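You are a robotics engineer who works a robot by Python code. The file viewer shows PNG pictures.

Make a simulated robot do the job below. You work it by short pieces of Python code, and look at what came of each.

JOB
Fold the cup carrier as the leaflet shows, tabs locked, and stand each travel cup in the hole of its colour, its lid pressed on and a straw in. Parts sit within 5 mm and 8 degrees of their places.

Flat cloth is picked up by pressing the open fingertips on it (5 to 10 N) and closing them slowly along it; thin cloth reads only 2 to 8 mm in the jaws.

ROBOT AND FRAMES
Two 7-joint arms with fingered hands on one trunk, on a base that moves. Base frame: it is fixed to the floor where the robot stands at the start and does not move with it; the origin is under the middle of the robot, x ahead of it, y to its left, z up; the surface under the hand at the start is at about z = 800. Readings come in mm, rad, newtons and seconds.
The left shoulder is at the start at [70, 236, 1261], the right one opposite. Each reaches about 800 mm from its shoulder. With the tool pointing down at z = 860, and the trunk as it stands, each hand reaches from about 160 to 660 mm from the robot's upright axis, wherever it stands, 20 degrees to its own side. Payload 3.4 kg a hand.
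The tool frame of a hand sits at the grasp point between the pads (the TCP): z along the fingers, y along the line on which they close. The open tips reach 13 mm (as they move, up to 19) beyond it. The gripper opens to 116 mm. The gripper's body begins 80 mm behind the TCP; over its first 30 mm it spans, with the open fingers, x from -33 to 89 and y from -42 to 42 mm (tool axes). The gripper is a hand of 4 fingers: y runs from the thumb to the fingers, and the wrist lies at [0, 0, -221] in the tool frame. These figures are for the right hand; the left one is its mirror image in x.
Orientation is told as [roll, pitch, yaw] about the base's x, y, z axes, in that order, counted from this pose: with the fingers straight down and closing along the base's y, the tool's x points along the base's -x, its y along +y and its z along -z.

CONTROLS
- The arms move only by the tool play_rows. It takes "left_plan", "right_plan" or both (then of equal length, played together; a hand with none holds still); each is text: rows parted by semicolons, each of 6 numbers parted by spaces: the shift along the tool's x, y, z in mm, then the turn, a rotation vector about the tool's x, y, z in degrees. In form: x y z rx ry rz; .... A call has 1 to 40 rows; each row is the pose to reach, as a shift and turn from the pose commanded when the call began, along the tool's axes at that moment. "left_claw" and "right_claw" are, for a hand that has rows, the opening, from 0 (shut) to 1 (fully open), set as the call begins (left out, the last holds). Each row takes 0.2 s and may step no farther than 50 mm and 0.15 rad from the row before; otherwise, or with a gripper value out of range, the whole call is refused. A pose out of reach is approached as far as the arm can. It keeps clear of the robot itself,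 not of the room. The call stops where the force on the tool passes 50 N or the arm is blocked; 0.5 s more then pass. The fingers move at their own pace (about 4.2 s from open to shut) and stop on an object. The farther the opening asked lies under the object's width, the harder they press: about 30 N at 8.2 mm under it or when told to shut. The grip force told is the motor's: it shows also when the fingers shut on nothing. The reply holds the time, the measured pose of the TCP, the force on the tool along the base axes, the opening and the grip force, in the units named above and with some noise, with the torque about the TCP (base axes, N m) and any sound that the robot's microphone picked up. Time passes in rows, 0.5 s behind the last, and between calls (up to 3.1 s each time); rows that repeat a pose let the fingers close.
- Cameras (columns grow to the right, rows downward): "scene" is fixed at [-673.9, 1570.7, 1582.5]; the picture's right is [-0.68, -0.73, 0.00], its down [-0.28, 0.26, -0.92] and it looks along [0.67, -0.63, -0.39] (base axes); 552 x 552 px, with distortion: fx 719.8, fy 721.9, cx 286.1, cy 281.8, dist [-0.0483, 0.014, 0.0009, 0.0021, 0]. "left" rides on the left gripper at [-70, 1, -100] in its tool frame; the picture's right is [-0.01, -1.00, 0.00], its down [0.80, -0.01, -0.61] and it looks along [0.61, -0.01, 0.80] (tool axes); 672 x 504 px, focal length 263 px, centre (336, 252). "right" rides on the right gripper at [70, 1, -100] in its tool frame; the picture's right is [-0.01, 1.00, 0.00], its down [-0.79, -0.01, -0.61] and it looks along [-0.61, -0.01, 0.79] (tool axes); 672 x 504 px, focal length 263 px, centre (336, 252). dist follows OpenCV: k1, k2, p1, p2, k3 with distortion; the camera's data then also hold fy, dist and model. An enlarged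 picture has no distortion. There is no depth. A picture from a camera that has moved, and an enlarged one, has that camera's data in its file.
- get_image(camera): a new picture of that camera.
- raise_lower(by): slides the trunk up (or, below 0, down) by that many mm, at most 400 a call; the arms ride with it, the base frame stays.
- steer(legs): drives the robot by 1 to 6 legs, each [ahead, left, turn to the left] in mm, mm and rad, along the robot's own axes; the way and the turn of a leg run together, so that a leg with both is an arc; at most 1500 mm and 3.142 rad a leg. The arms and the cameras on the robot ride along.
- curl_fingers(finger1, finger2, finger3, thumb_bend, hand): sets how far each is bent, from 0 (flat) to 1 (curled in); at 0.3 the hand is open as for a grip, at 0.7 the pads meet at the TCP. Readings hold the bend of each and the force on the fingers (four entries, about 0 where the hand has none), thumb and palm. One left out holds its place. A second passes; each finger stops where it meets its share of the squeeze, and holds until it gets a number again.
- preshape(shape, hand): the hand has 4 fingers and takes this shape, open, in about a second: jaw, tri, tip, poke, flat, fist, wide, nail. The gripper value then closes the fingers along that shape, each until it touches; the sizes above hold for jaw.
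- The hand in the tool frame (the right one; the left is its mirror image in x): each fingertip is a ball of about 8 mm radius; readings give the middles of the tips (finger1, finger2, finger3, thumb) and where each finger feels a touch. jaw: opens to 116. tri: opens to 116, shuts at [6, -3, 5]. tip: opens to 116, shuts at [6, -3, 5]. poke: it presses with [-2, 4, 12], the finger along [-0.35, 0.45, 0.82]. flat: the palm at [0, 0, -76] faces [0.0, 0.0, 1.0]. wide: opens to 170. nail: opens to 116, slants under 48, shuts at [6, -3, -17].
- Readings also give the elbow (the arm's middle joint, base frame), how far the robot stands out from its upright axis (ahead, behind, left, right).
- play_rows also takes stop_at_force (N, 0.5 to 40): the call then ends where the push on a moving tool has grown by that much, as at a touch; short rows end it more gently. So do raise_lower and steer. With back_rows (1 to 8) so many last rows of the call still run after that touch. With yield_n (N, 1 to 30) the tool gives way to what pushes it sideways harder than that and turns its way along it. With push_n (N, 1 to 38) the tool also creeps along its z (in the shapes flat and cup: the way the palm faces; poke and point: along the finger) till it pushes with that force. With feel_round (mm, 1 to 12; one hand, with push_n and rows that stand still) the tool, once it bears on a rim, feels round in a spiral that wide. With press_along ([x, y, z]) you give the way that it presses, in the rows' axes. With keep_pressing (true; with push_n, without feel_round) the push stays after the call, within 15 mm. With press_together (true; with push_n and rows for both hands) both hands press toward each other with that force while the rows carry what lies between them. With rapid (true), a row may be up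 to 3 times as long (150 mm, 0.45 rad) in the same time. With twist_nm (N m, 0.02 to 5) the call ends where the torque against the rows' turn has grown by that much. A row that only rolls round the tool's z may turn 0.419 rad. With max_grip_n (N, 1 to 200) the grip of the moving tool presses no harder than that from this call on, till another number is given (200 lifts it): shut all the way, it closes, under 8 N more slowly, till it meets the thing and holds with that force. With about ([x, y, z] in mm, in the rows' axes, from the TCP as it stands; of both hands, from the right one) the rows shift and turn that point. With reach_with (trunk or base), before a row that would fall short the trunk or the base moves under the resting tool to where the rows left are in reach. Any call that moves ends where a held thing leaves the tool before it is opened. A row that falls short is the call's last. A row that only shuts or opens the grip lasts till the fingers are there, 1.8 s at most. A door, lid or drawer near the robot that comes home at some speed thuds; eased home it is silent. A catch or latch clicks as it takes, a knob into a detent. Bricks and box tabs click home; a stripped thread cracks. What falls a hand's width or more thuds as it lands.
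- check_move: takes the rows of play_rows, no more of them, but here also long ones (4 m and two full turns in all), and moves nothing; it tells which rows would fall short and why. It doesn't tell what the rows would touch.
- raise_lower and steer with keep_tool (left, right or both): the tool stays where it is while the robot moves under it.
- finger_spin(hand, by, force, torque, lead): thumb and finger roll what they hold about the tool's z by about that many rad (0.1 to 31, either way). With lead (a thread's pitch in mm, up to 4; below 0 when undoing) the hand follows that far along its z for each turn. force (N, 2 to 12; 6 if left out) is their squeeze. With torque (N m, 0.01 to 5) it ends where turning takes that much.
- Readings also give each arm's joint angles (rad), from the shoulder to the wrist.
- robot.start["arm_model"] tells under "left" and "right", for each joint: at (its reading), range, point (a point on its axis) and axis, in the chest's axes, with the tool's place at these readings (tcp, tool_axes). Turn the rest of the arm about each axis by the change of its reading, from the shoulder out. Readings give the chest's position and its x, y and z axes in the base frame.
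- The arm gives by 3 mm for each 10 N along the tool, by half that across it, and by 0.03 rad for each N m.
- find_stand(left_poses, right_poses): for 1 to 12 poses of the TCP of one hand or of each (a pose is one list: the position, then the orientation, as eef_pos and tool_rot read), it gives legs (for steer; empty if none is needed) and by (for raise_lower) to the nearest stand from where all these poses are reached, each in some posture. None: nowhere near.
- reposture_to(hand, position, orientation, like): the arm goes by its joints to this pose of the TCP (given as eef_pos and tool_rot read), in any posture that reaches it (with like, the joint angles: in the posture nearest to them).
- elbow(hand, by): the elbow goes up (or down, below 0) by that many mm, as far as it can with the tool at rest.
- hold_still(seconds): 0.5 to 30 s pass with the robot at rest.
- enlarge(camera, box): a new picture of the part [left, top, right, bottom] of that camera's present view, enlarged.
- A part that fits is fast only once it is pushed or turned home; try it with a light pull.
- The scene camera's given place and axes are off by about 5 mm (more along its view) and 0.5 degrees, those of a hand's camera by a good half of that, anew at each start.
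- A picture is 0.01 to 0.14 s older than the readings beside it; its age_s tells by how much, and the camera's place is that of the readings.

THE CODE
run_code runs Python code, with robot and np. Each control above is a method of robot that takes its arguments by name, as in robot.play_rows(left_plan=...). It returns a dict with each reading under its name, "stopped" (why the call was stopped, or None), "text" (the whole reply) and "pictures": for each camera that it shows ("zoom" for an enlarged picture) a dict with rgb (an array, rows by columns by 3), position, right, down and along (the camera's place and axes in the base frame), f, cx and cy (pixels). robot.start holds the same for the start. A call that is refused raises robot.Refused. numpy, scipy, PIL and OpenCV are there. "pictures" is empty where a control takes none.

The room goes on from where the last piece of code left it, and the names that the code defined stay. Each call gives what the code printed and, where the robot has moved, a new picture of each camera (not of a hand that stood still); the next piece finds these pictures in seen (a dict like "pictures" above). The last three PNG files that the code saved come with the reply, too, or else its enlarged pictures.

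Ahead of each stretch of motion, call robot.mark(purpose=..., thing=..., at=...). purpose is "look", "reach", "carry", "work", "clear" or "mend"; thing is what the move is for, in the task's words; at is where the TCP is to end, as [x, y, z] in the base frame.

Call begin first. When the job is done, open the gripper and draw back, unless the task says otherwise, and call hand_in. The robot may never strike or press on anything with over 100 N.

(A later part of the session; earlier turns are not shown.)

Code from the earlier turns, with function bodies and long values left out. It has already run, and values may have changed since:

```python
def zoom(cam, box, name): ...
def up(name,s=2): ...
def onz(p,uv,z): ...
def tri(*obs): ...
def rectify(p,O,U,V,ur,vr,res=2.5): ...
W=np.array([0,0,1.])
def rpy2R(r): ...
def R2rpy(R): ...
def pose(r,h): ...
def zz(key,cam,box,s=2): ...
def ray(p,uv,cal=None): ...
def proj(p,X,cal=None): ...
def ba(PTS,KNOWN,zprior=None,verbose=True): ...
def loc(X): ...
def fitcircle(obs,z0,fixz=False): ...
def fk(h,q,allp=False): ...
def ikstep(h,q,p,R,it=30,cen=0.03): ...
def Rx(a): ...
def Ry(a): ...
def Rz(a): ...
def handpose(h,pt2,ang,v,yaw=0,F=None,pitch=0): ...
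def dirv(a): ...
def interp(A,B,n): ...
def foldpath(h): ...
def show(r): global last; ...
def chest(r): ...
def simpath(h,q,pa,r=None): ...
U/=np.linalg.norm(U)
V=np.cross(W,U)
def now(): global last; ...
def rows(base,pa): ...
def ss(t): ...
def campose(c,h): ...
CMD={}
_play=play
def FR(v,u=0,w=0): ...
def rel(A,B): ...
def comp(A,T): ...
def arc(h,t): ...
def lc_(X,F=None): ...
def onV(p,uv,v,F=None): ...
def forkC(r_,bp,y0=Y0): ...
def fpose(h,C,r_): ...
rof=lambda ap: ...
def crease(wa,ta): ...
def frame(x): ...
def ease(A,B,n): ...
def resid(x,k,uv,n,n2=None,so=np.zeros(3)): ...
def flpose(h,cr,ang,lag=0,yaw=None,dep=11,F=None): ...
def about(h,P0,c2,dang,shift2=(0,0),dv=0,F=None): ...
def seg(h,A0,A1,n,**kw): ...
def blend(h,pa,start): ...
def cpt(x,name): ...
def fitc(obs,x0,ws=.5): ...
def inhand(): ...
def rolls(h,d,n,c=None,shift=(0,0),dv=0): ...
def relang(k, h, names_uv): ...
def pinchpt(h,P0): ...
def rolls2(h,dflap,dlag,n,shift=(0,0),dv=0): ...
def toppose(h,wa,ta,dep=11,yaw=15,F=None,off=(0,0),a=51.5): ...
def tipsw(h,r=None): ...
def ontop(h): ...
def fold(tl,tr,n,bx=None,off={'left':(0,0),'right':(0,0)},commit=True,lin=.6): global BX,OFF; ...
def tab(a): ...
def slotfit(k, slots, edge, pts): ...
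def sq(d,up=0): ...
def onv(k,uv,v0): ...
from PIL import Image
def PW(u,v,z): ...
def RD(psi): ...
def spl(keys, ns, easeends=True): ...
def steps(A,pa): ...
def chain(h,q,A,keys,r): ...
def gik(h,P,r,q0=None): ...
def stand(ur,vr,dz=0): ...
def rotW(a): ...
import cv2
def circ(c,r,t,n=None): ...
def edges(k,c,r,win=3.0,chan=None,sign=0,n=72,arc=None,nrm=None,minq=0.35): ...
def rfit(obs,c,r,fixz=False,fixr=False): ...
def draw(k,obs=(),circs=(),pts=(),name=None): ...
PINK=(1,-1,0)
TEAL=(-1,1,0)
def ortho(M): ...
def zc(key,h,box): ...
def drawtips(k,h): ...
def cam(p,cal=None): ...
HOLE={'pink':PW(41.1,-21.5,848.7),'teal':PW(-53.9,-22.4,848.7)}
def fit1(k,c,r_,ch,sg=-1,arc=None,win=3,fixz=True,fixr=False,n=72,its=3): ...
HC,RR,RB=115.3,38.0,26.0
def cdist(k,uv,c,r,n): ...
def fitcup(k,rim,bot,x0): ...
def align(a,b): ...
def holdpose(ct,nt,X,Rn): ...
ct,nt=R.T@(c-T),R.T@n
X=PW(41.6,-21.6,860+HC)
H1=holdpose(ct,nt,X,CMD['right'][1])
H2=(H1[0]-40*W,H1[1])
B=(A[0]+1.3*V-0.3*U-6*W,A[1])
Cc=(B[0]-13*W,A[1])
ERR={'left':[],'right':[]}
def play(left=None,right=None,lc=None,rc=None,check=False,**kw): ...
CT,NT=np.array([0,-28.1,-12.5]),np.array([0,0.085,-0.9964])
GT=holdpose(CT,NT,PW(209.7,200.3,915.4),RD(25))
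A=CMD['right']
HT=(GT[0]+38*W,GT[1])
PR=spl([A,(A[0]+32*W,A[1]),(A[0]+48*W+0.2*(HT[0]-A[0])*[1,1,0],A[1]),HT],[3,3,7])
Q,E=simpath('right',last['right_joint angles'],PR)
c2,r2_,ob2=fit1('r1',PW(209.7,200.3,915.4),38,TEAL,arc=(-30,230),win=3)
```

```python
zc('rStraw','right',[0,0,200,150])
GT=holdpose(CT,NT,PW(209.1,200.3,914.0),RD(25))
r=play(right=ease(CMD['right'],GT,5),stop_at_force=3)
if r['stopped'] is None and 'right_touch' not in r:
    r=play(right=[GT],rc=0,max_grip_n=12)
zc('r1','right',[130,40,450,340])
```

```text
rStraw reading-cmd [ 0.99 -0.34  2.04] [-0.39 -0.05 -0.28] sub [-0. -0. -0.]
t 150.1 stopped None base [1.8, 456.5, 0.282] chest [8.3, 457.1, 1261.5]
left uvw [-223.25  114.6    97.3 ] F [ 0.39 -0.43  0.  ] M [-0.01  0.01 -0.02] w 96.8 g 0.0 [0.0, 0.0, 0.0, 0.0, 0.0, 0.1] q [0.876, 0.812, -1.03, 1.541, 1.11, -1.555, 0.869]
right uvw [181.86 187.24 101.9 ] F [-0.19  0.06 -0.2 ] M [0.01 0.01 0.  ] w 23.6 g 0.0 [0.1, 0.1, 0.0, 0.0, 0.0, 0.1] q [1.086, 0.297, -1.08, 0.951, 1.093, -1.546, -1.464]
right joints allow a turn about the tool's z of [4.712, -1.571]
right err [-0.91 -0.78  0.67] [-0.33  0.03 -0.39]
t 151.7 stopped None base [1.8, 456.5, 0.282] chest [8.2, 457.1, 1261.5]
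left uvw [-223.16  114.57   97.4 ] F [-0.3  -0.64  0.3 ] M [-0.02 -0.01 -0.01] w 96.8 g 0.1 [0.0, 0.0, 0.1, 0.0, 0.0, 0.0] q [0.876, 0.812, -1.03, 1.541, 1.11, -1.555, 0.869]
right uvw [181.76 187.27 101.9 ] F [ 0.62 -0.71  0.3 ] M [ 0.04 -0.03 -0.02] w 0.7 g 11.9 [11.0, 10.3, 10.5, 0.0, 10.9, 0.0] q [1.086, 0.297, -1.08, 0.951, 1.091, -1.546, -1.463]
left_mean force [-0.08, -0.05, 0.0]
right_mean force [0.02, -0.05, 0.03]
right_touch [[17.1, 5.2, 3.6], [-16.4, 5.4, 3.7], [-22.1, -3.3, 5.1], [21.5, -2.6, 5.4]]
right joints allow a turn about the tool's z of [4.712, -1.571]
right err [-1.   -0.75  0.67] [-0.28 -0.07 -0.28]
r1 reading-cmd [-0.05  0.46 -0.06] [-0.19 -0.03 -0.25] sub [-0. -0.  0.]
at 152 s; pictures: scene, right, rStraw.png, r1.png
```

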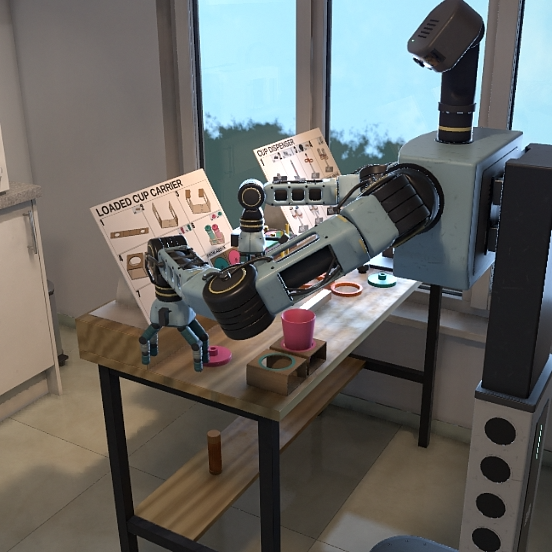

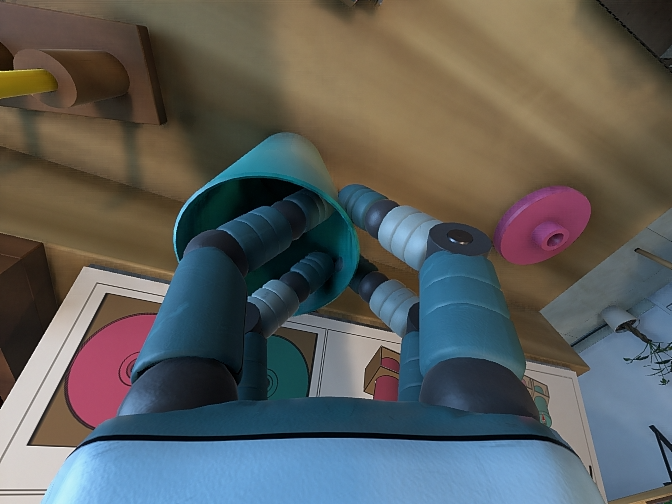

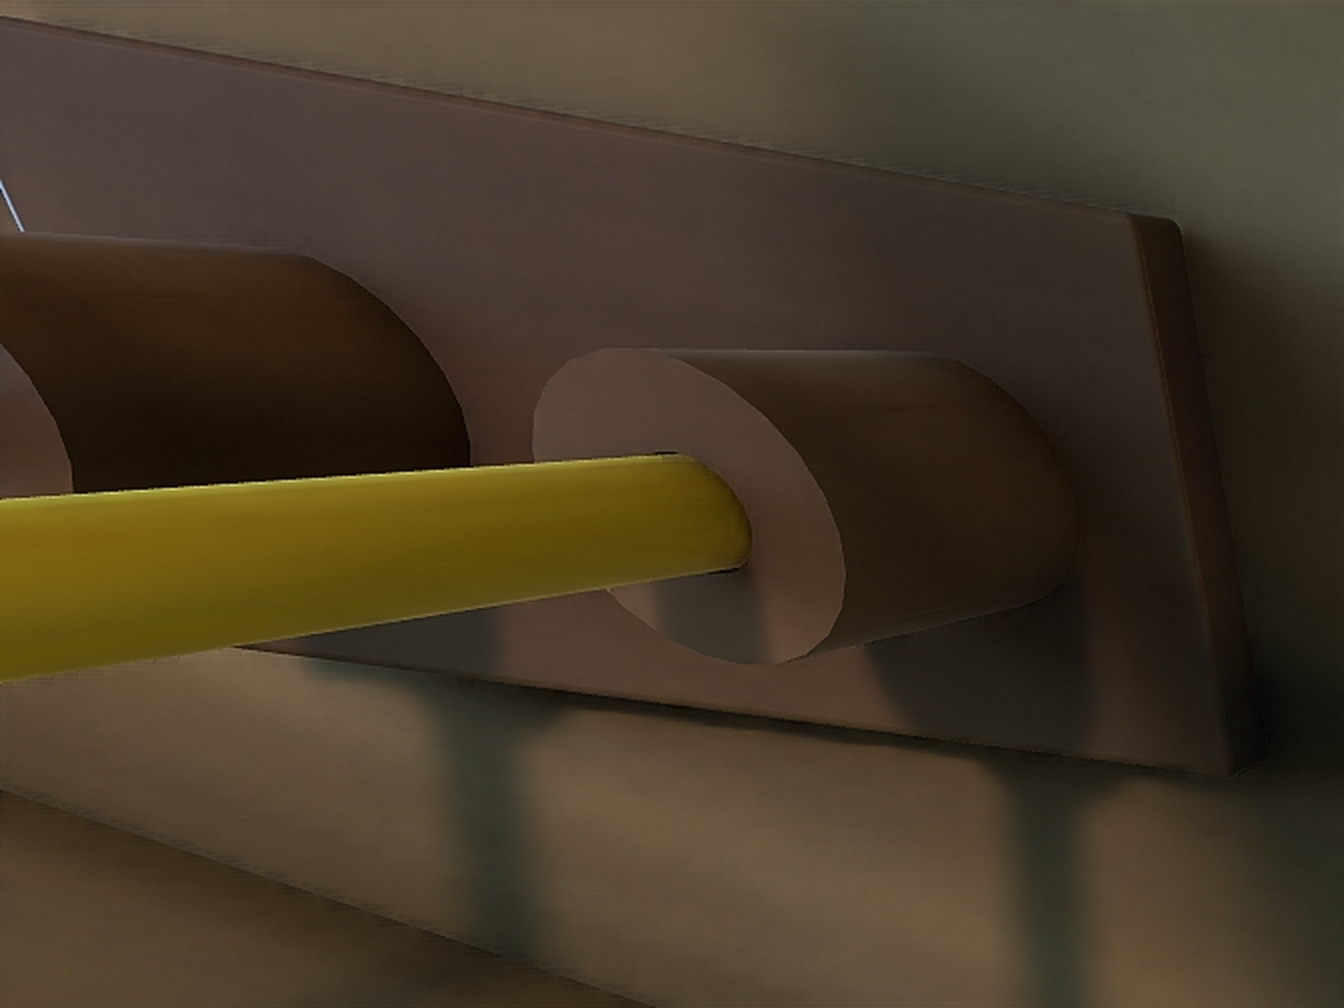

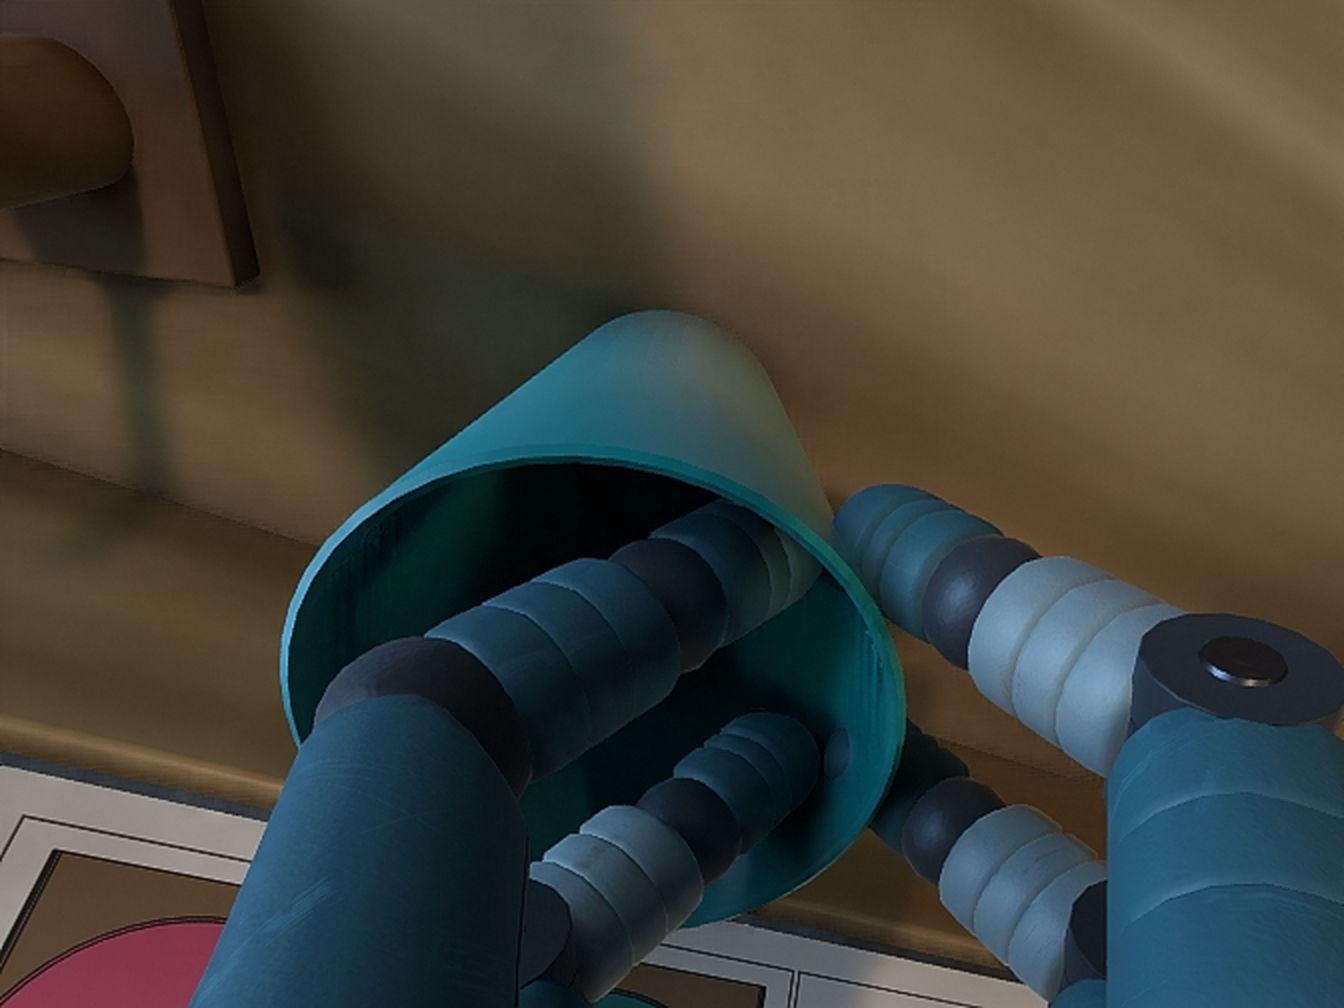

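```python
rim=[(298,745),(281,670),(290,600),(335,528),(400,478),(480,451),(560,443),(640,452),(720,479),(790,518),(850,570),(890,635),(906,705),(895,778),(868,825),(810,880),(750,910),(705,923)]
bot=[(605,324),(630,314),(660,310),(700,319),(735,338),(760,365)]
c,n=fitcup('r1',rim,bot,[209,200,915,0,0])
T,R=CMD['right']; ct,nt=R.T@(c-T),R.T@n; print(ct,nt)
hp=lambda u,v,zb: holdpose(ct,nt,PW(u,v,zb+HC),RD(25))
PR=spl([CMD['right'],hp(195,190,835),hp(-15,95,868),hp(-53.6,-22,864)],[3,7,5]); print(steps(CMD['right'],PR))
cc=np.array([loc(p+R_@(ct-HC*nt)) for p,R_ in PR]); print(np.c_[cc,np.hypot(cc[:,0]-41,cc[:,1]+21.5)])
chk=play(right=PR,check=True)
if 'every row is in reach' in chk['text']:
    robot.mark(purpose='carry',thing='teal travel cup',at=[float(x) for x in PR[-1][0]-61*W])
    r=play(right=PR)
    zc('r1','right',[130,40,450,340]); zz('s1','scene',[230,260,370,400])
```

```text
rim [207.67 198.48 112.62] 915.3152792321268 tilt u,v [ 0.98 -0.48] bottom [205.71 199.44  -2.66] lowest [229.03 187.95  -3.16] 799.5424314020198 res 1.2595258165529921 3.5611302575083856
[  1.05 -25.93 -13.64] [ 0.01  0.07 -1.  ]
(np.float64(43.15185092335246), np.float64(0.009146887436387478))
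[[204.41 197.96   4.82 273.62]
 [200.73 194.38  20.08 268.55]
 [195.   190.    32.3  261.63]
 [179.95 183.68  39.34 247.8 ]
 [151.45 173.84  46.08 224.41]
 [114.58 161.16  52.24 196.92]
 [ 74.43 146.28  57.52 171.07]
 [ 36.06 129.85  61.65 151.43]
 [  4.56 112.54  64.34 138.91]
 [-15.    95.    65.3  129.26]
 [-26.62  71.67  64.88 115.13]
 [-37.15  41.26  63.89 100.23]
 [-45.72  10.81  62.71  92.54]
 [-51.49 -12.62  61.72  92.91]
 [-53.6  -22.    61.3   94.6 ]]
every row is in reach
right fingertips at the last pose, as now bent (base frame): [[293.0, 670.0, 964.0], [322.0, 694.0, 964.0], [333.0, 683.0, 963.0], [305.0, 658.0, 964.0]]
t 155.4 stopped None base [1.8, 456.5, 0.282] chest [6.3, 458.9, 1260.6]
left uvw [-223.54  114.68   97.2 ] F [-0.36  0.21  0.2 ] M [-0.03 -0.   -0.04] w 96.8 g 0.0 [0.0, 0.0, 0.1, 0.0, 0.0, 0.0] q [0.878, 0.808, -1.03, 1.538, 1.11, -1.555, 0.867]
right uvw [-80.26 -32.36 165.7 ] F [-0.36 -0.52 -0.2 ] M [-0.01  0.03 -0.03] w 0.8 g 12.7 [11.7, 10.3, 11.1, 0.1, 11.6, 0.0] q [0.998, -0.099, -1.262, 1.515, 1.004, -1.792, -0.559]
right_touch [[17.1, 3.8, 4.1], [-16.1, 4.1, 4.2], [-21.9, -3.1, 5.7], [21.9, -2.8, 5.3]]
right joints allow a turn about the tool's z of [2.094, -2.443]
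right err [-1.95  0.21  0.82] [ 0.1   0.03 -0.36]
r1 reading-cmd [-0.86 -0.76 -1.92] [ 0.08  0.02 -0.39] sub [-0.  0.  0.]
at 155 s; pictures: scene, right, r1.png, s1.png
```

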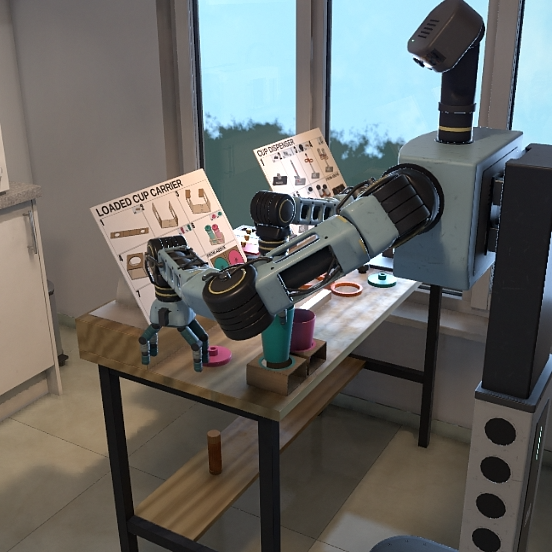

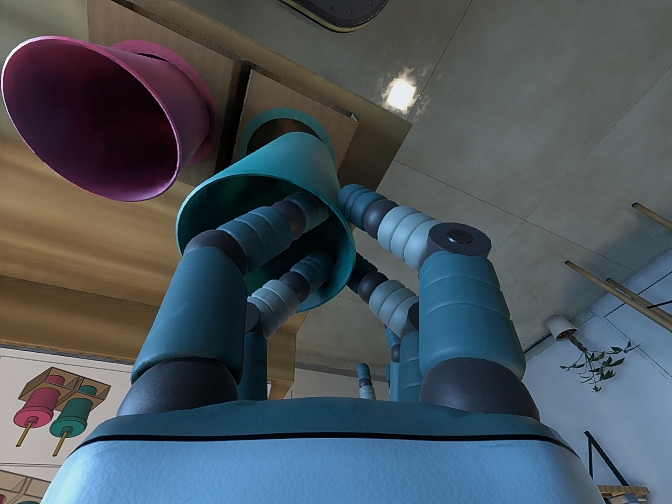

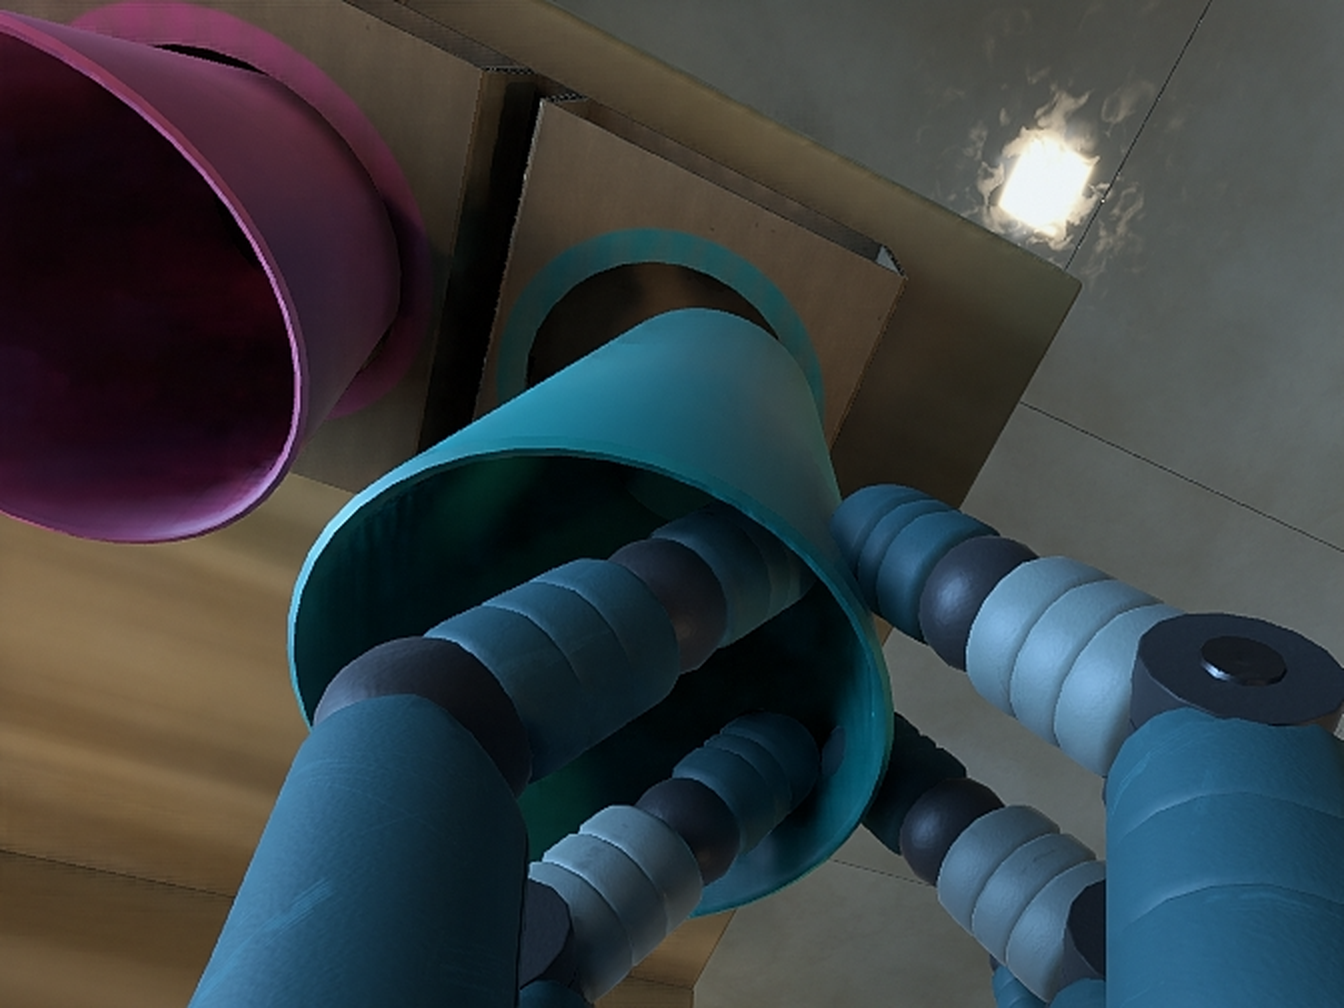

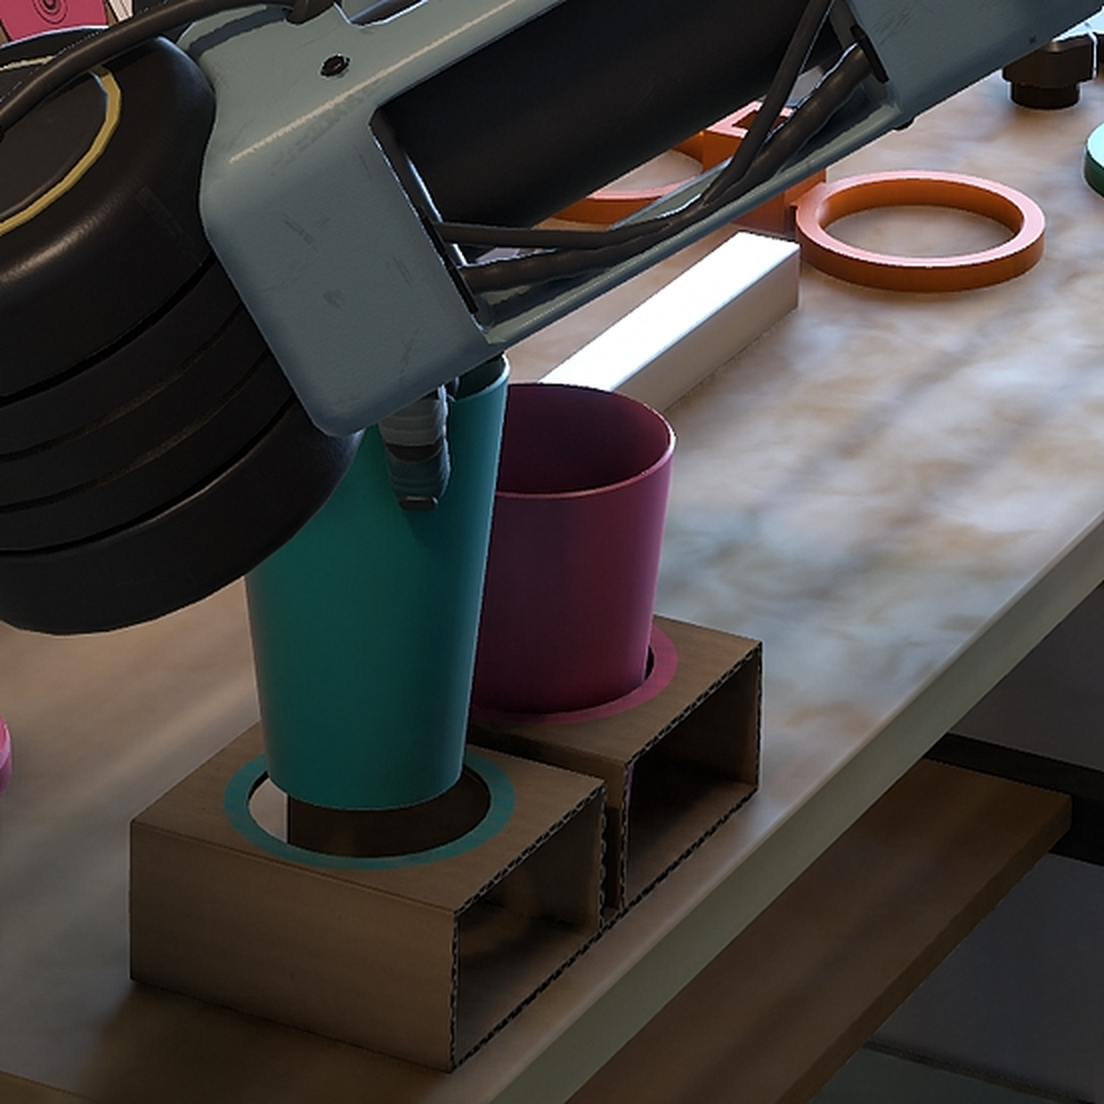

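```python
rim=[(308,722),(288,655),(297,590),(340,515),(400,466),(470,443),(545,437),(630,450),(710,479),(780,520),(845,580),(880,645),(893,710),(885,780),(860,828),(815,872),(750,905),(700,916)]
bot=[(640,323),(665,312),(697,308),(735,315),(770,335),(797,362)]
c,n=fitcup('r1',rim,bot,[-54,-22,979,0,0])
ob=edges('r1',c-HC*n,RB,1.5,TEAL,-1,arc=(-110,-25),n=14,nrm=n); o2=edges('r1',c,RR,1.0,TEAL,-1,arc=(-20,25),n=8,nrm=n)+edges('r1',c,RR,1.0,TEAL,-1,arc=(122,165),n=8,nrm=n)+edges('r1',c,RR,1.0,TEAL,-1,arc=(203,215),n=3,nrm=n)
c,n=fitcup('r1',[tuple(o[1]) for o in o2]+rim[5:10],[tuple(o[1]) for o in ob],[*loc(c)[:2],c[2],n@U,n@V])
T,R=CMD['right']; ct,nt=R.T@(c-T),R.T@n; print(ct,nt)
fit1('r1',HOLE['teal'],39.6,TEAL,arc=(-140,10),fixr=True); fit1('r1',HOLE['pink'],39.6,PINK,arc=(-160,-70),fixr=True)
zc('rPc2','right',[0,15,270,215]); cp,rp,obp=fit1('rPc2',PW(41,-21.5,918.2),38,PINK,arc=(0,140)); draw('rPc2',obp,[(cp,rp),(HOLE['pink'],32.7)])
im=np.array(Image.open('s1.png'))
for cc,rr in ((c,RR),(c-HC*n,RB)): cv2.polylines(im,[np.int32(proj('s1',circ(cc,rr,np.linspace(0,6.3,90),n))*16-8)],True,(0,255,0),1,cv2.LINE_AA,4)
Image.fromarray(im).save('s1.png')
```

```text
rim [-52.5  -21.23 174.37] 977.0710625379108 tilt u,v [4.34 2.12] bottom [-61.21 -25.48  59.48] lowest [-37.82 -14.34  57.29] 859.9936386725647 res 1.2720700553520359 3.702767246089574
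rim [-52.36 -21.16 174.33] 977.0336860247187 tilt u,v [4.31 2.09] bottom [-61.01 -25.35  59.43] lowest [-37.62 -14.21  57.27] 859.9677610193453 res 0.6724757536506065 3.1137836829771657
[  0.78 -27.58 -11.49] [ 0.01 -0.01 -1.  ]
r1 [-51.41 -20.84  46.  ] z 848.7 r 39.6 e 0.029 72
r1 [ 43.28 -19.61  46.  ] z 848.7 r 39.6 e 0.01 57
rPc2 reading-cmd [-0.86 -0.76 -1.92] [ 0.08  0.02 -0.39] sub [-0.  0.  0.]
rPc2 [ 42.54 -19.7  115.5 ] z 918.2 r 37.63 e 0.035 66
at 155 s; pictures: r1.png, rPc2.png, s1.png
```

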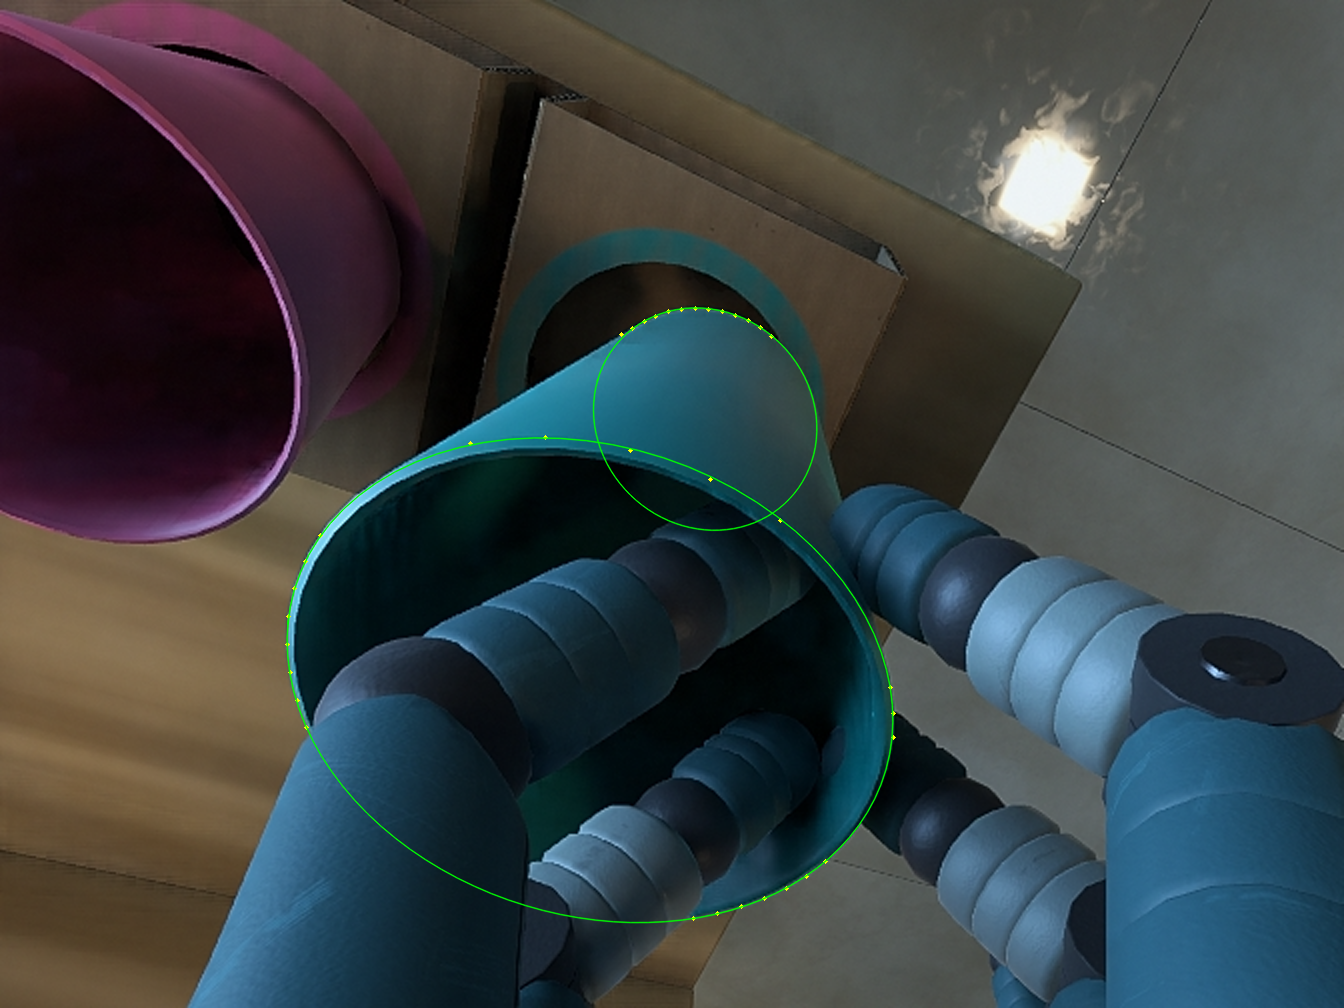

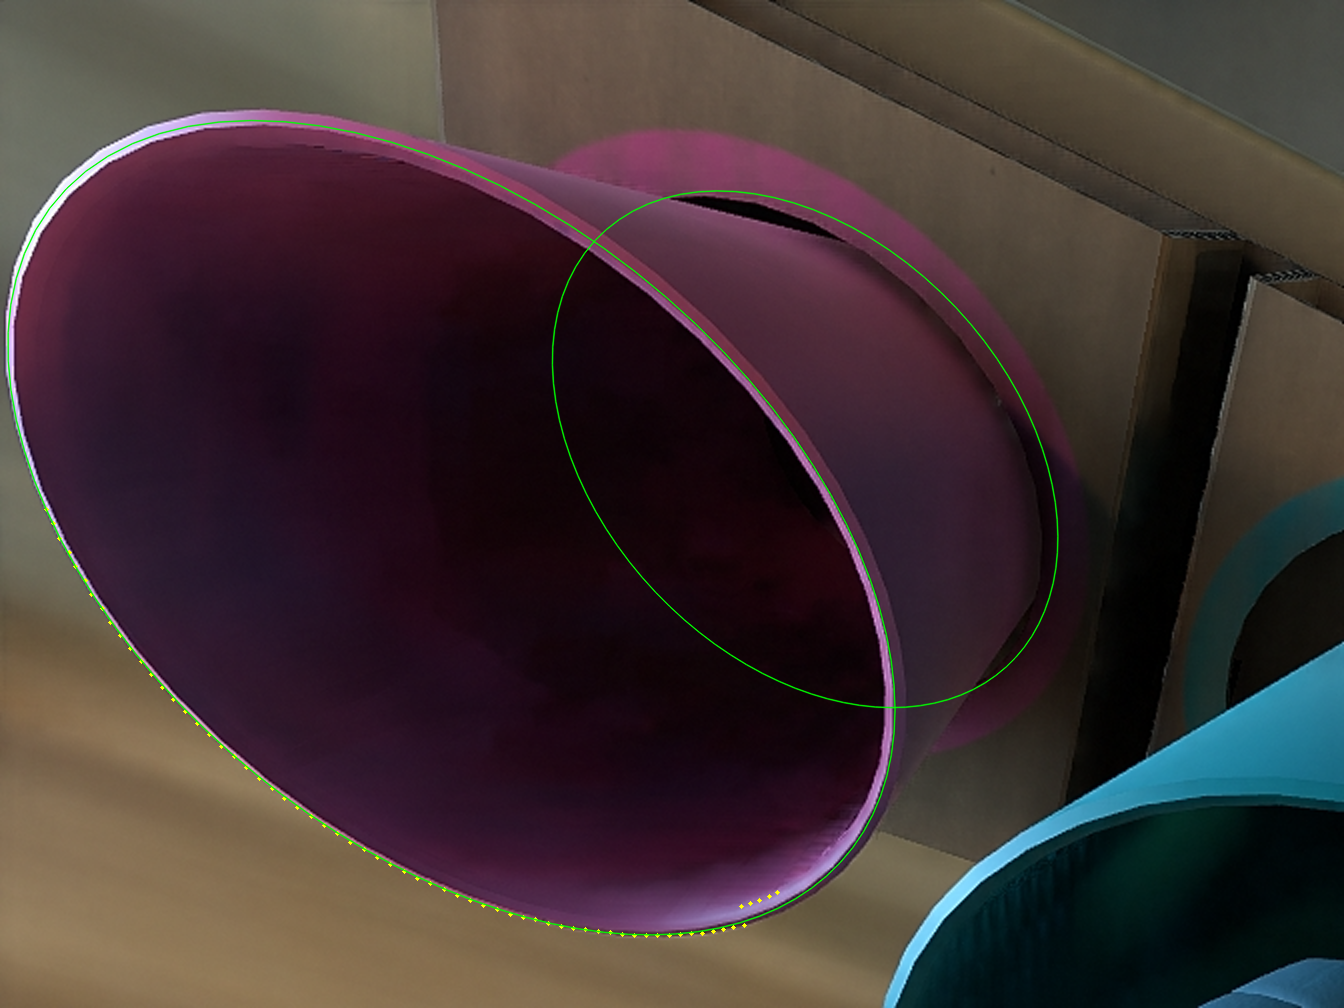

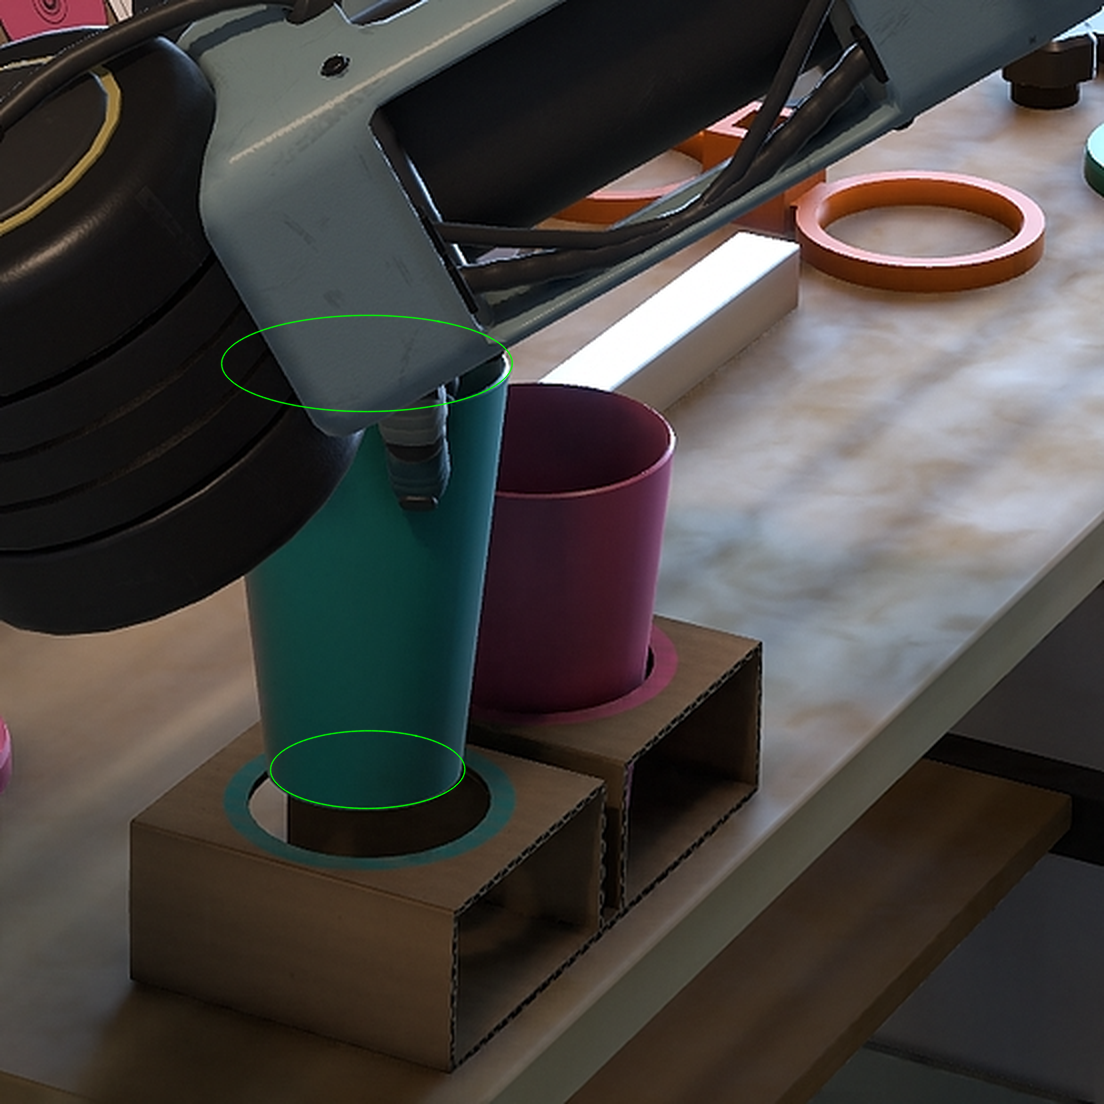

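```python
H1=holdpose(ct,nt,PW(-52.0,-21.6,855+HC),CMD['right'][1]); H2=(H1[0]-38*W,H1[1])
PR=spl([CMD['right'],H1,H2],[2,4])
r=play(right=PR,stop_at_force=4)
zc('r1','right',[130,40,450,340]); zz('s1','scene',[230,260,370,400])
fit1('r1',HOLE['teal'],39.6,TEAL,arc=(-140,10),fixr=True);
T,R=CMD['right']; c=T+R@ct; draw('r1',[],[(c,RR),(c-HC*W,RB)])
```

```text
t 158.0 stopped None base [1.8, 456.5, 0.282] chest [6.2, 458.9, 1260.6]
left uvw [-223.6   114.49   97.2 ] F [0.22 0.04 0.7 ] M [-0.04 -0.01  0.01] w 96.8 g 0.0 [0.1, 0.0, 0.0, 0.1, 0.0, 0.0] q [0.878, 0.808, -1.03, 1.539, 1.11, -1.555, 0.869]
right uvw [-77.4  -33.63 118.6 ] F [-0.33 -0.42  0.2 ] M [-0.02  0.03  0.  ] w 1.0 g 12.1 [12.9, 10.3, 12.7, 0.1, 14.5, 0.1] q [1.016, -0.122, -1.41, 1.419, 0.991, -1.709, -0.545]
right_touch [[16.7, 3.3, 4.3], [-16.3, 4.5, 3.5], [-22.8, -3.9, 4.8], [22.2, -2.9, 4.3]]
right joints allow a turn about the tool's z of [2.443, -2.443]
right err [-0.24 -1.    0.78] [-0.03 -0.25 -0.24]
r1 reading-cmd [-1.29 -1.16 -0.85] [-0.13 -0.37 -0.26] sub [ 0. -0. -0.]
r1 [-53.28 -20.38  46.  ] z 848.7 r 39.6 e 0.047 68
at 158 s; pictures: scene, right, s1.png, r1.png
```

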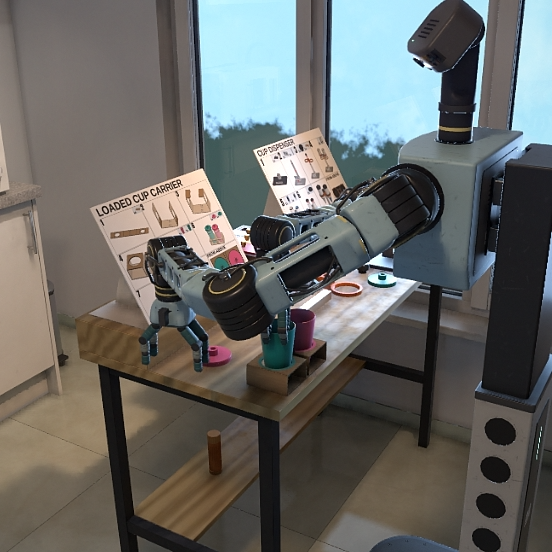

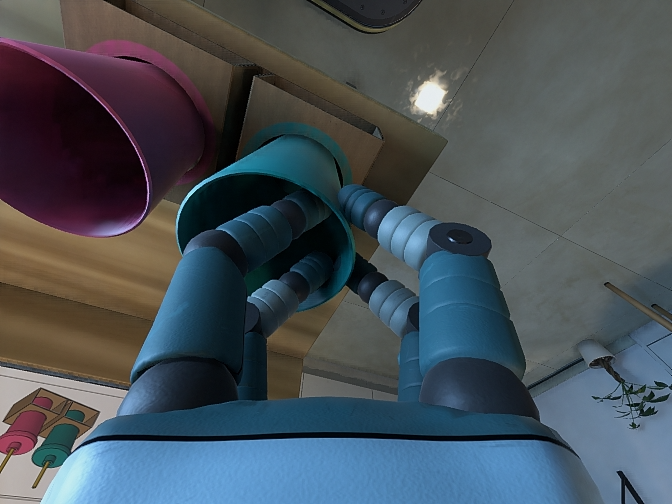

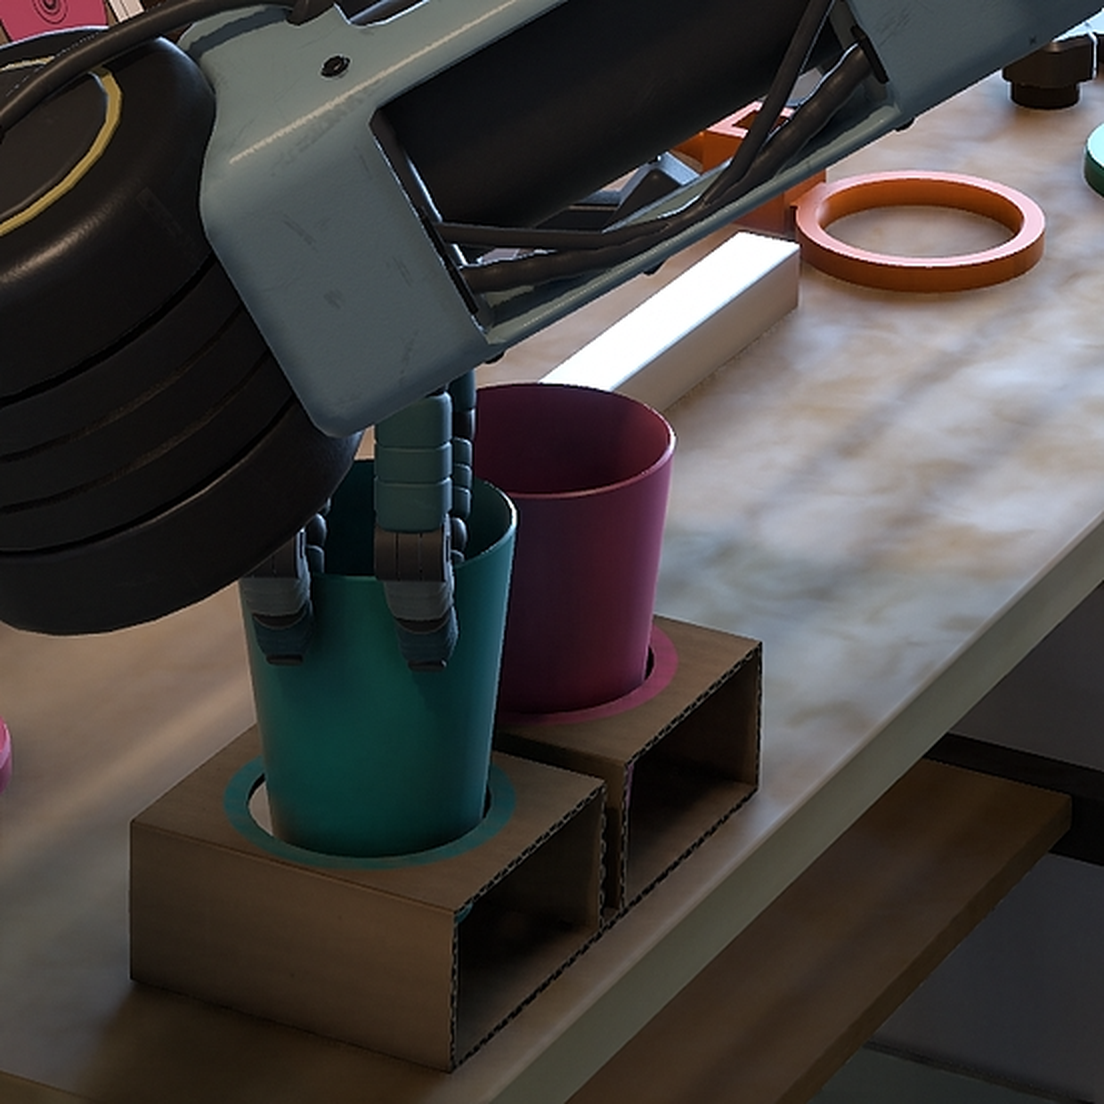

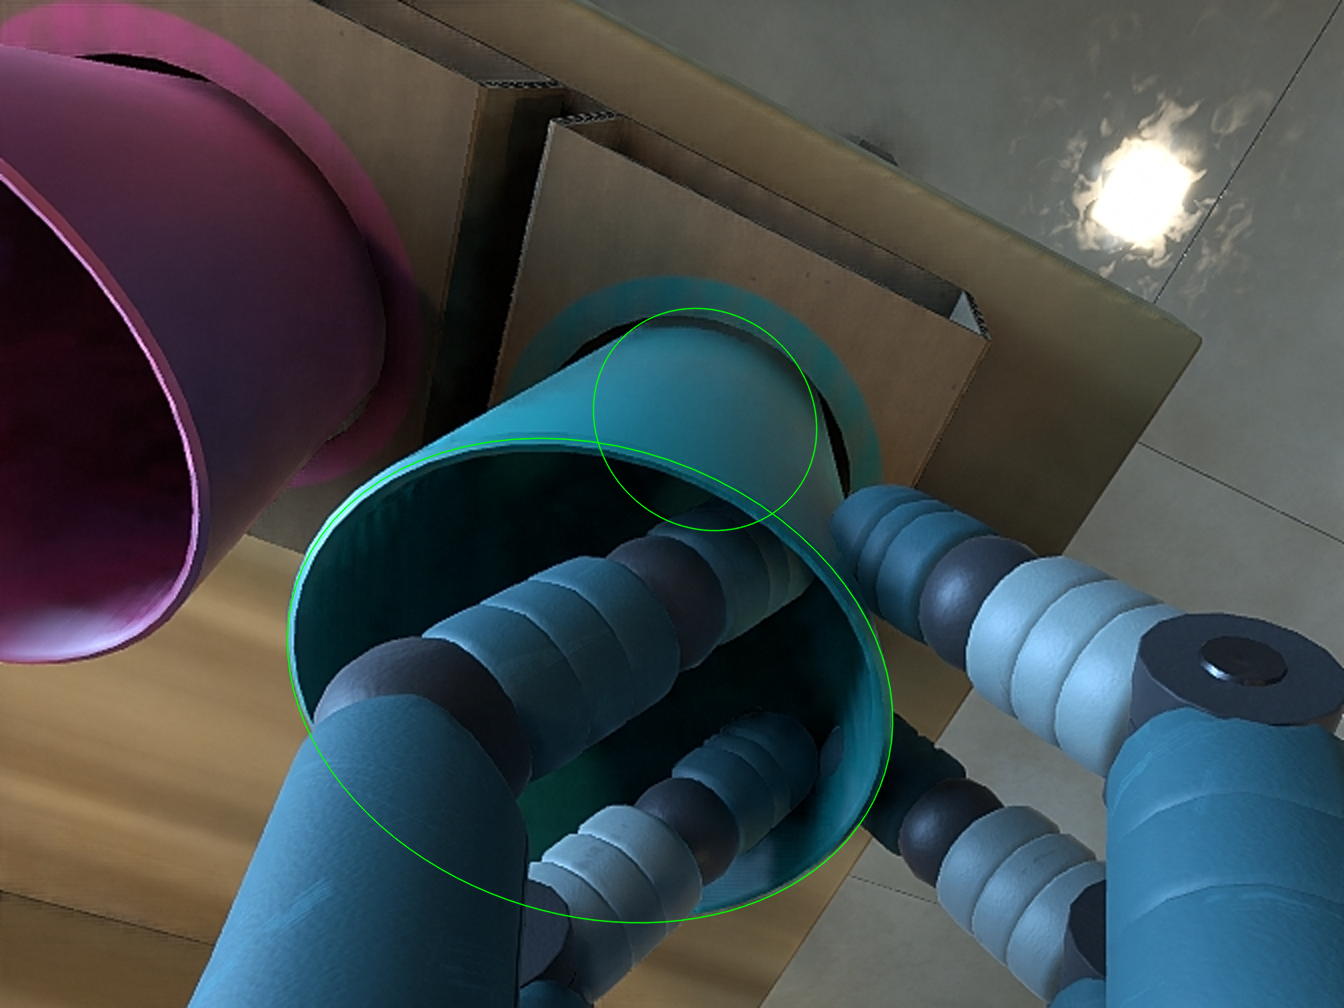

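```python
A=CMD['right']; B=(A[0]+1.4*V-1.6*U-4*W,A[1]); Cc=(B[0]-12.5*W,A[1])
r=play(right=[B]+interp(B,Cc,4),stop_at_force=2.5)
zb=(CMD['right'][0]+CMD['right'][1]@(ct-HC*nt))[2]; print('cup bottom z',zb)
if abs(zb-802.5)<3.5:
    robot.mark(purpose='clear',thing='teal travel cup',at=[float(x) for x in CMD['right'][0]+45*W])
    r=play(right=[CMD['right']],rc=20)
zc('r1','right',[130,40,450,340]); zz('s1','scene',[230,260,370,400])
```

```text
t 159.9 stopped stopped in row 5 (right hand): the force on the tool changed by as much as was asked; the commanded pose now lies on the row's line, as far along as the tool got base [1.8, 456.5, 0.282] chest [6.2, 458.9, 1260.5]
left uvw [-223.57  114.59   97.2 ] F [-0.67 -0.84  0.1 ] M [-0.01  0.    0.01] w 96.8 g 0.0 [0.0, 0.1, 0.1, 0.0, 0.0, 0.1] q [0.878, 0.808, -1.03, 1.538, 1.11, -1.555, 0.867]
right uvw [-79.8  -31.87 104.7 ] F [ 0.18  0.26 -1.6 ] M [0.   0.01 0.01] w 1.0 g 12.2 [13.1, 10.4, 13.1, 0.0, 14.5, 0.0] q [1.0, -0.133, -1.429, 1.379, 0.974, -1.674, -0.56]
right_touch [[17.5, 3.3, 4.2], [-16.5, 3.9, 2.5], [-21.8, -4.0, 5.1], [22.3, -2.5, 5.1]]
right joints allow a turn about the tool's z of [2.269, -2.443]
stopped in row 5 (right hand) the force on the tool changed by as much as was asked; the commanded pose now lies on the row's line, as far along as the tool got
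right err [-1.04 -0.65  3.38] [ 0.01 -0.36 -0.23]
cup bottom z 803.859375
t 161.2 stopped None base [1.8, 456.5, 0.282] chest [6.1, 458.9, 1260.6]
left uvw [-223.6   114.49   97.2 ] F [-0.68 -0.53  0.2 ] M [ 0.02 -0.01  0.01] w 96.8 g 0.0 [0.1, 0.0, 0.0, 0.0, 0.0, 0.0] q [0.878, 0.808, -1.03, 1.539, 1.11, -1.555, 0.867]
right uvw [-79.83 -31.97 104.8 ] F [-0.17  0.47 -0.4 ] M [ 0.01 -0.01 -0.01] w 20.5 g 0.0 [0.1, 0.0, 0.0, 0.0, 0.1, 0.0] q [1.0, -0.133, -1.429, 1.379, 0.974, -1.674, -0.56]
left_mean force [0.02, 0.19, -0.23]
right_mean force [0.09, -0.12, 0.29]
right joints allow a turn about the tool's z of [2.269, -2.443]
right err [-1.07 -0.74  0.12] [-0.03 -0.25 -0.24]
r1 reading-cmd [-0.71 -1.43 -1.91] [-0.06 -0.46 -0.18] sub [-0.  0. -0.]
at 161 s; pictures: scene, right, r1.png, s1.png
```

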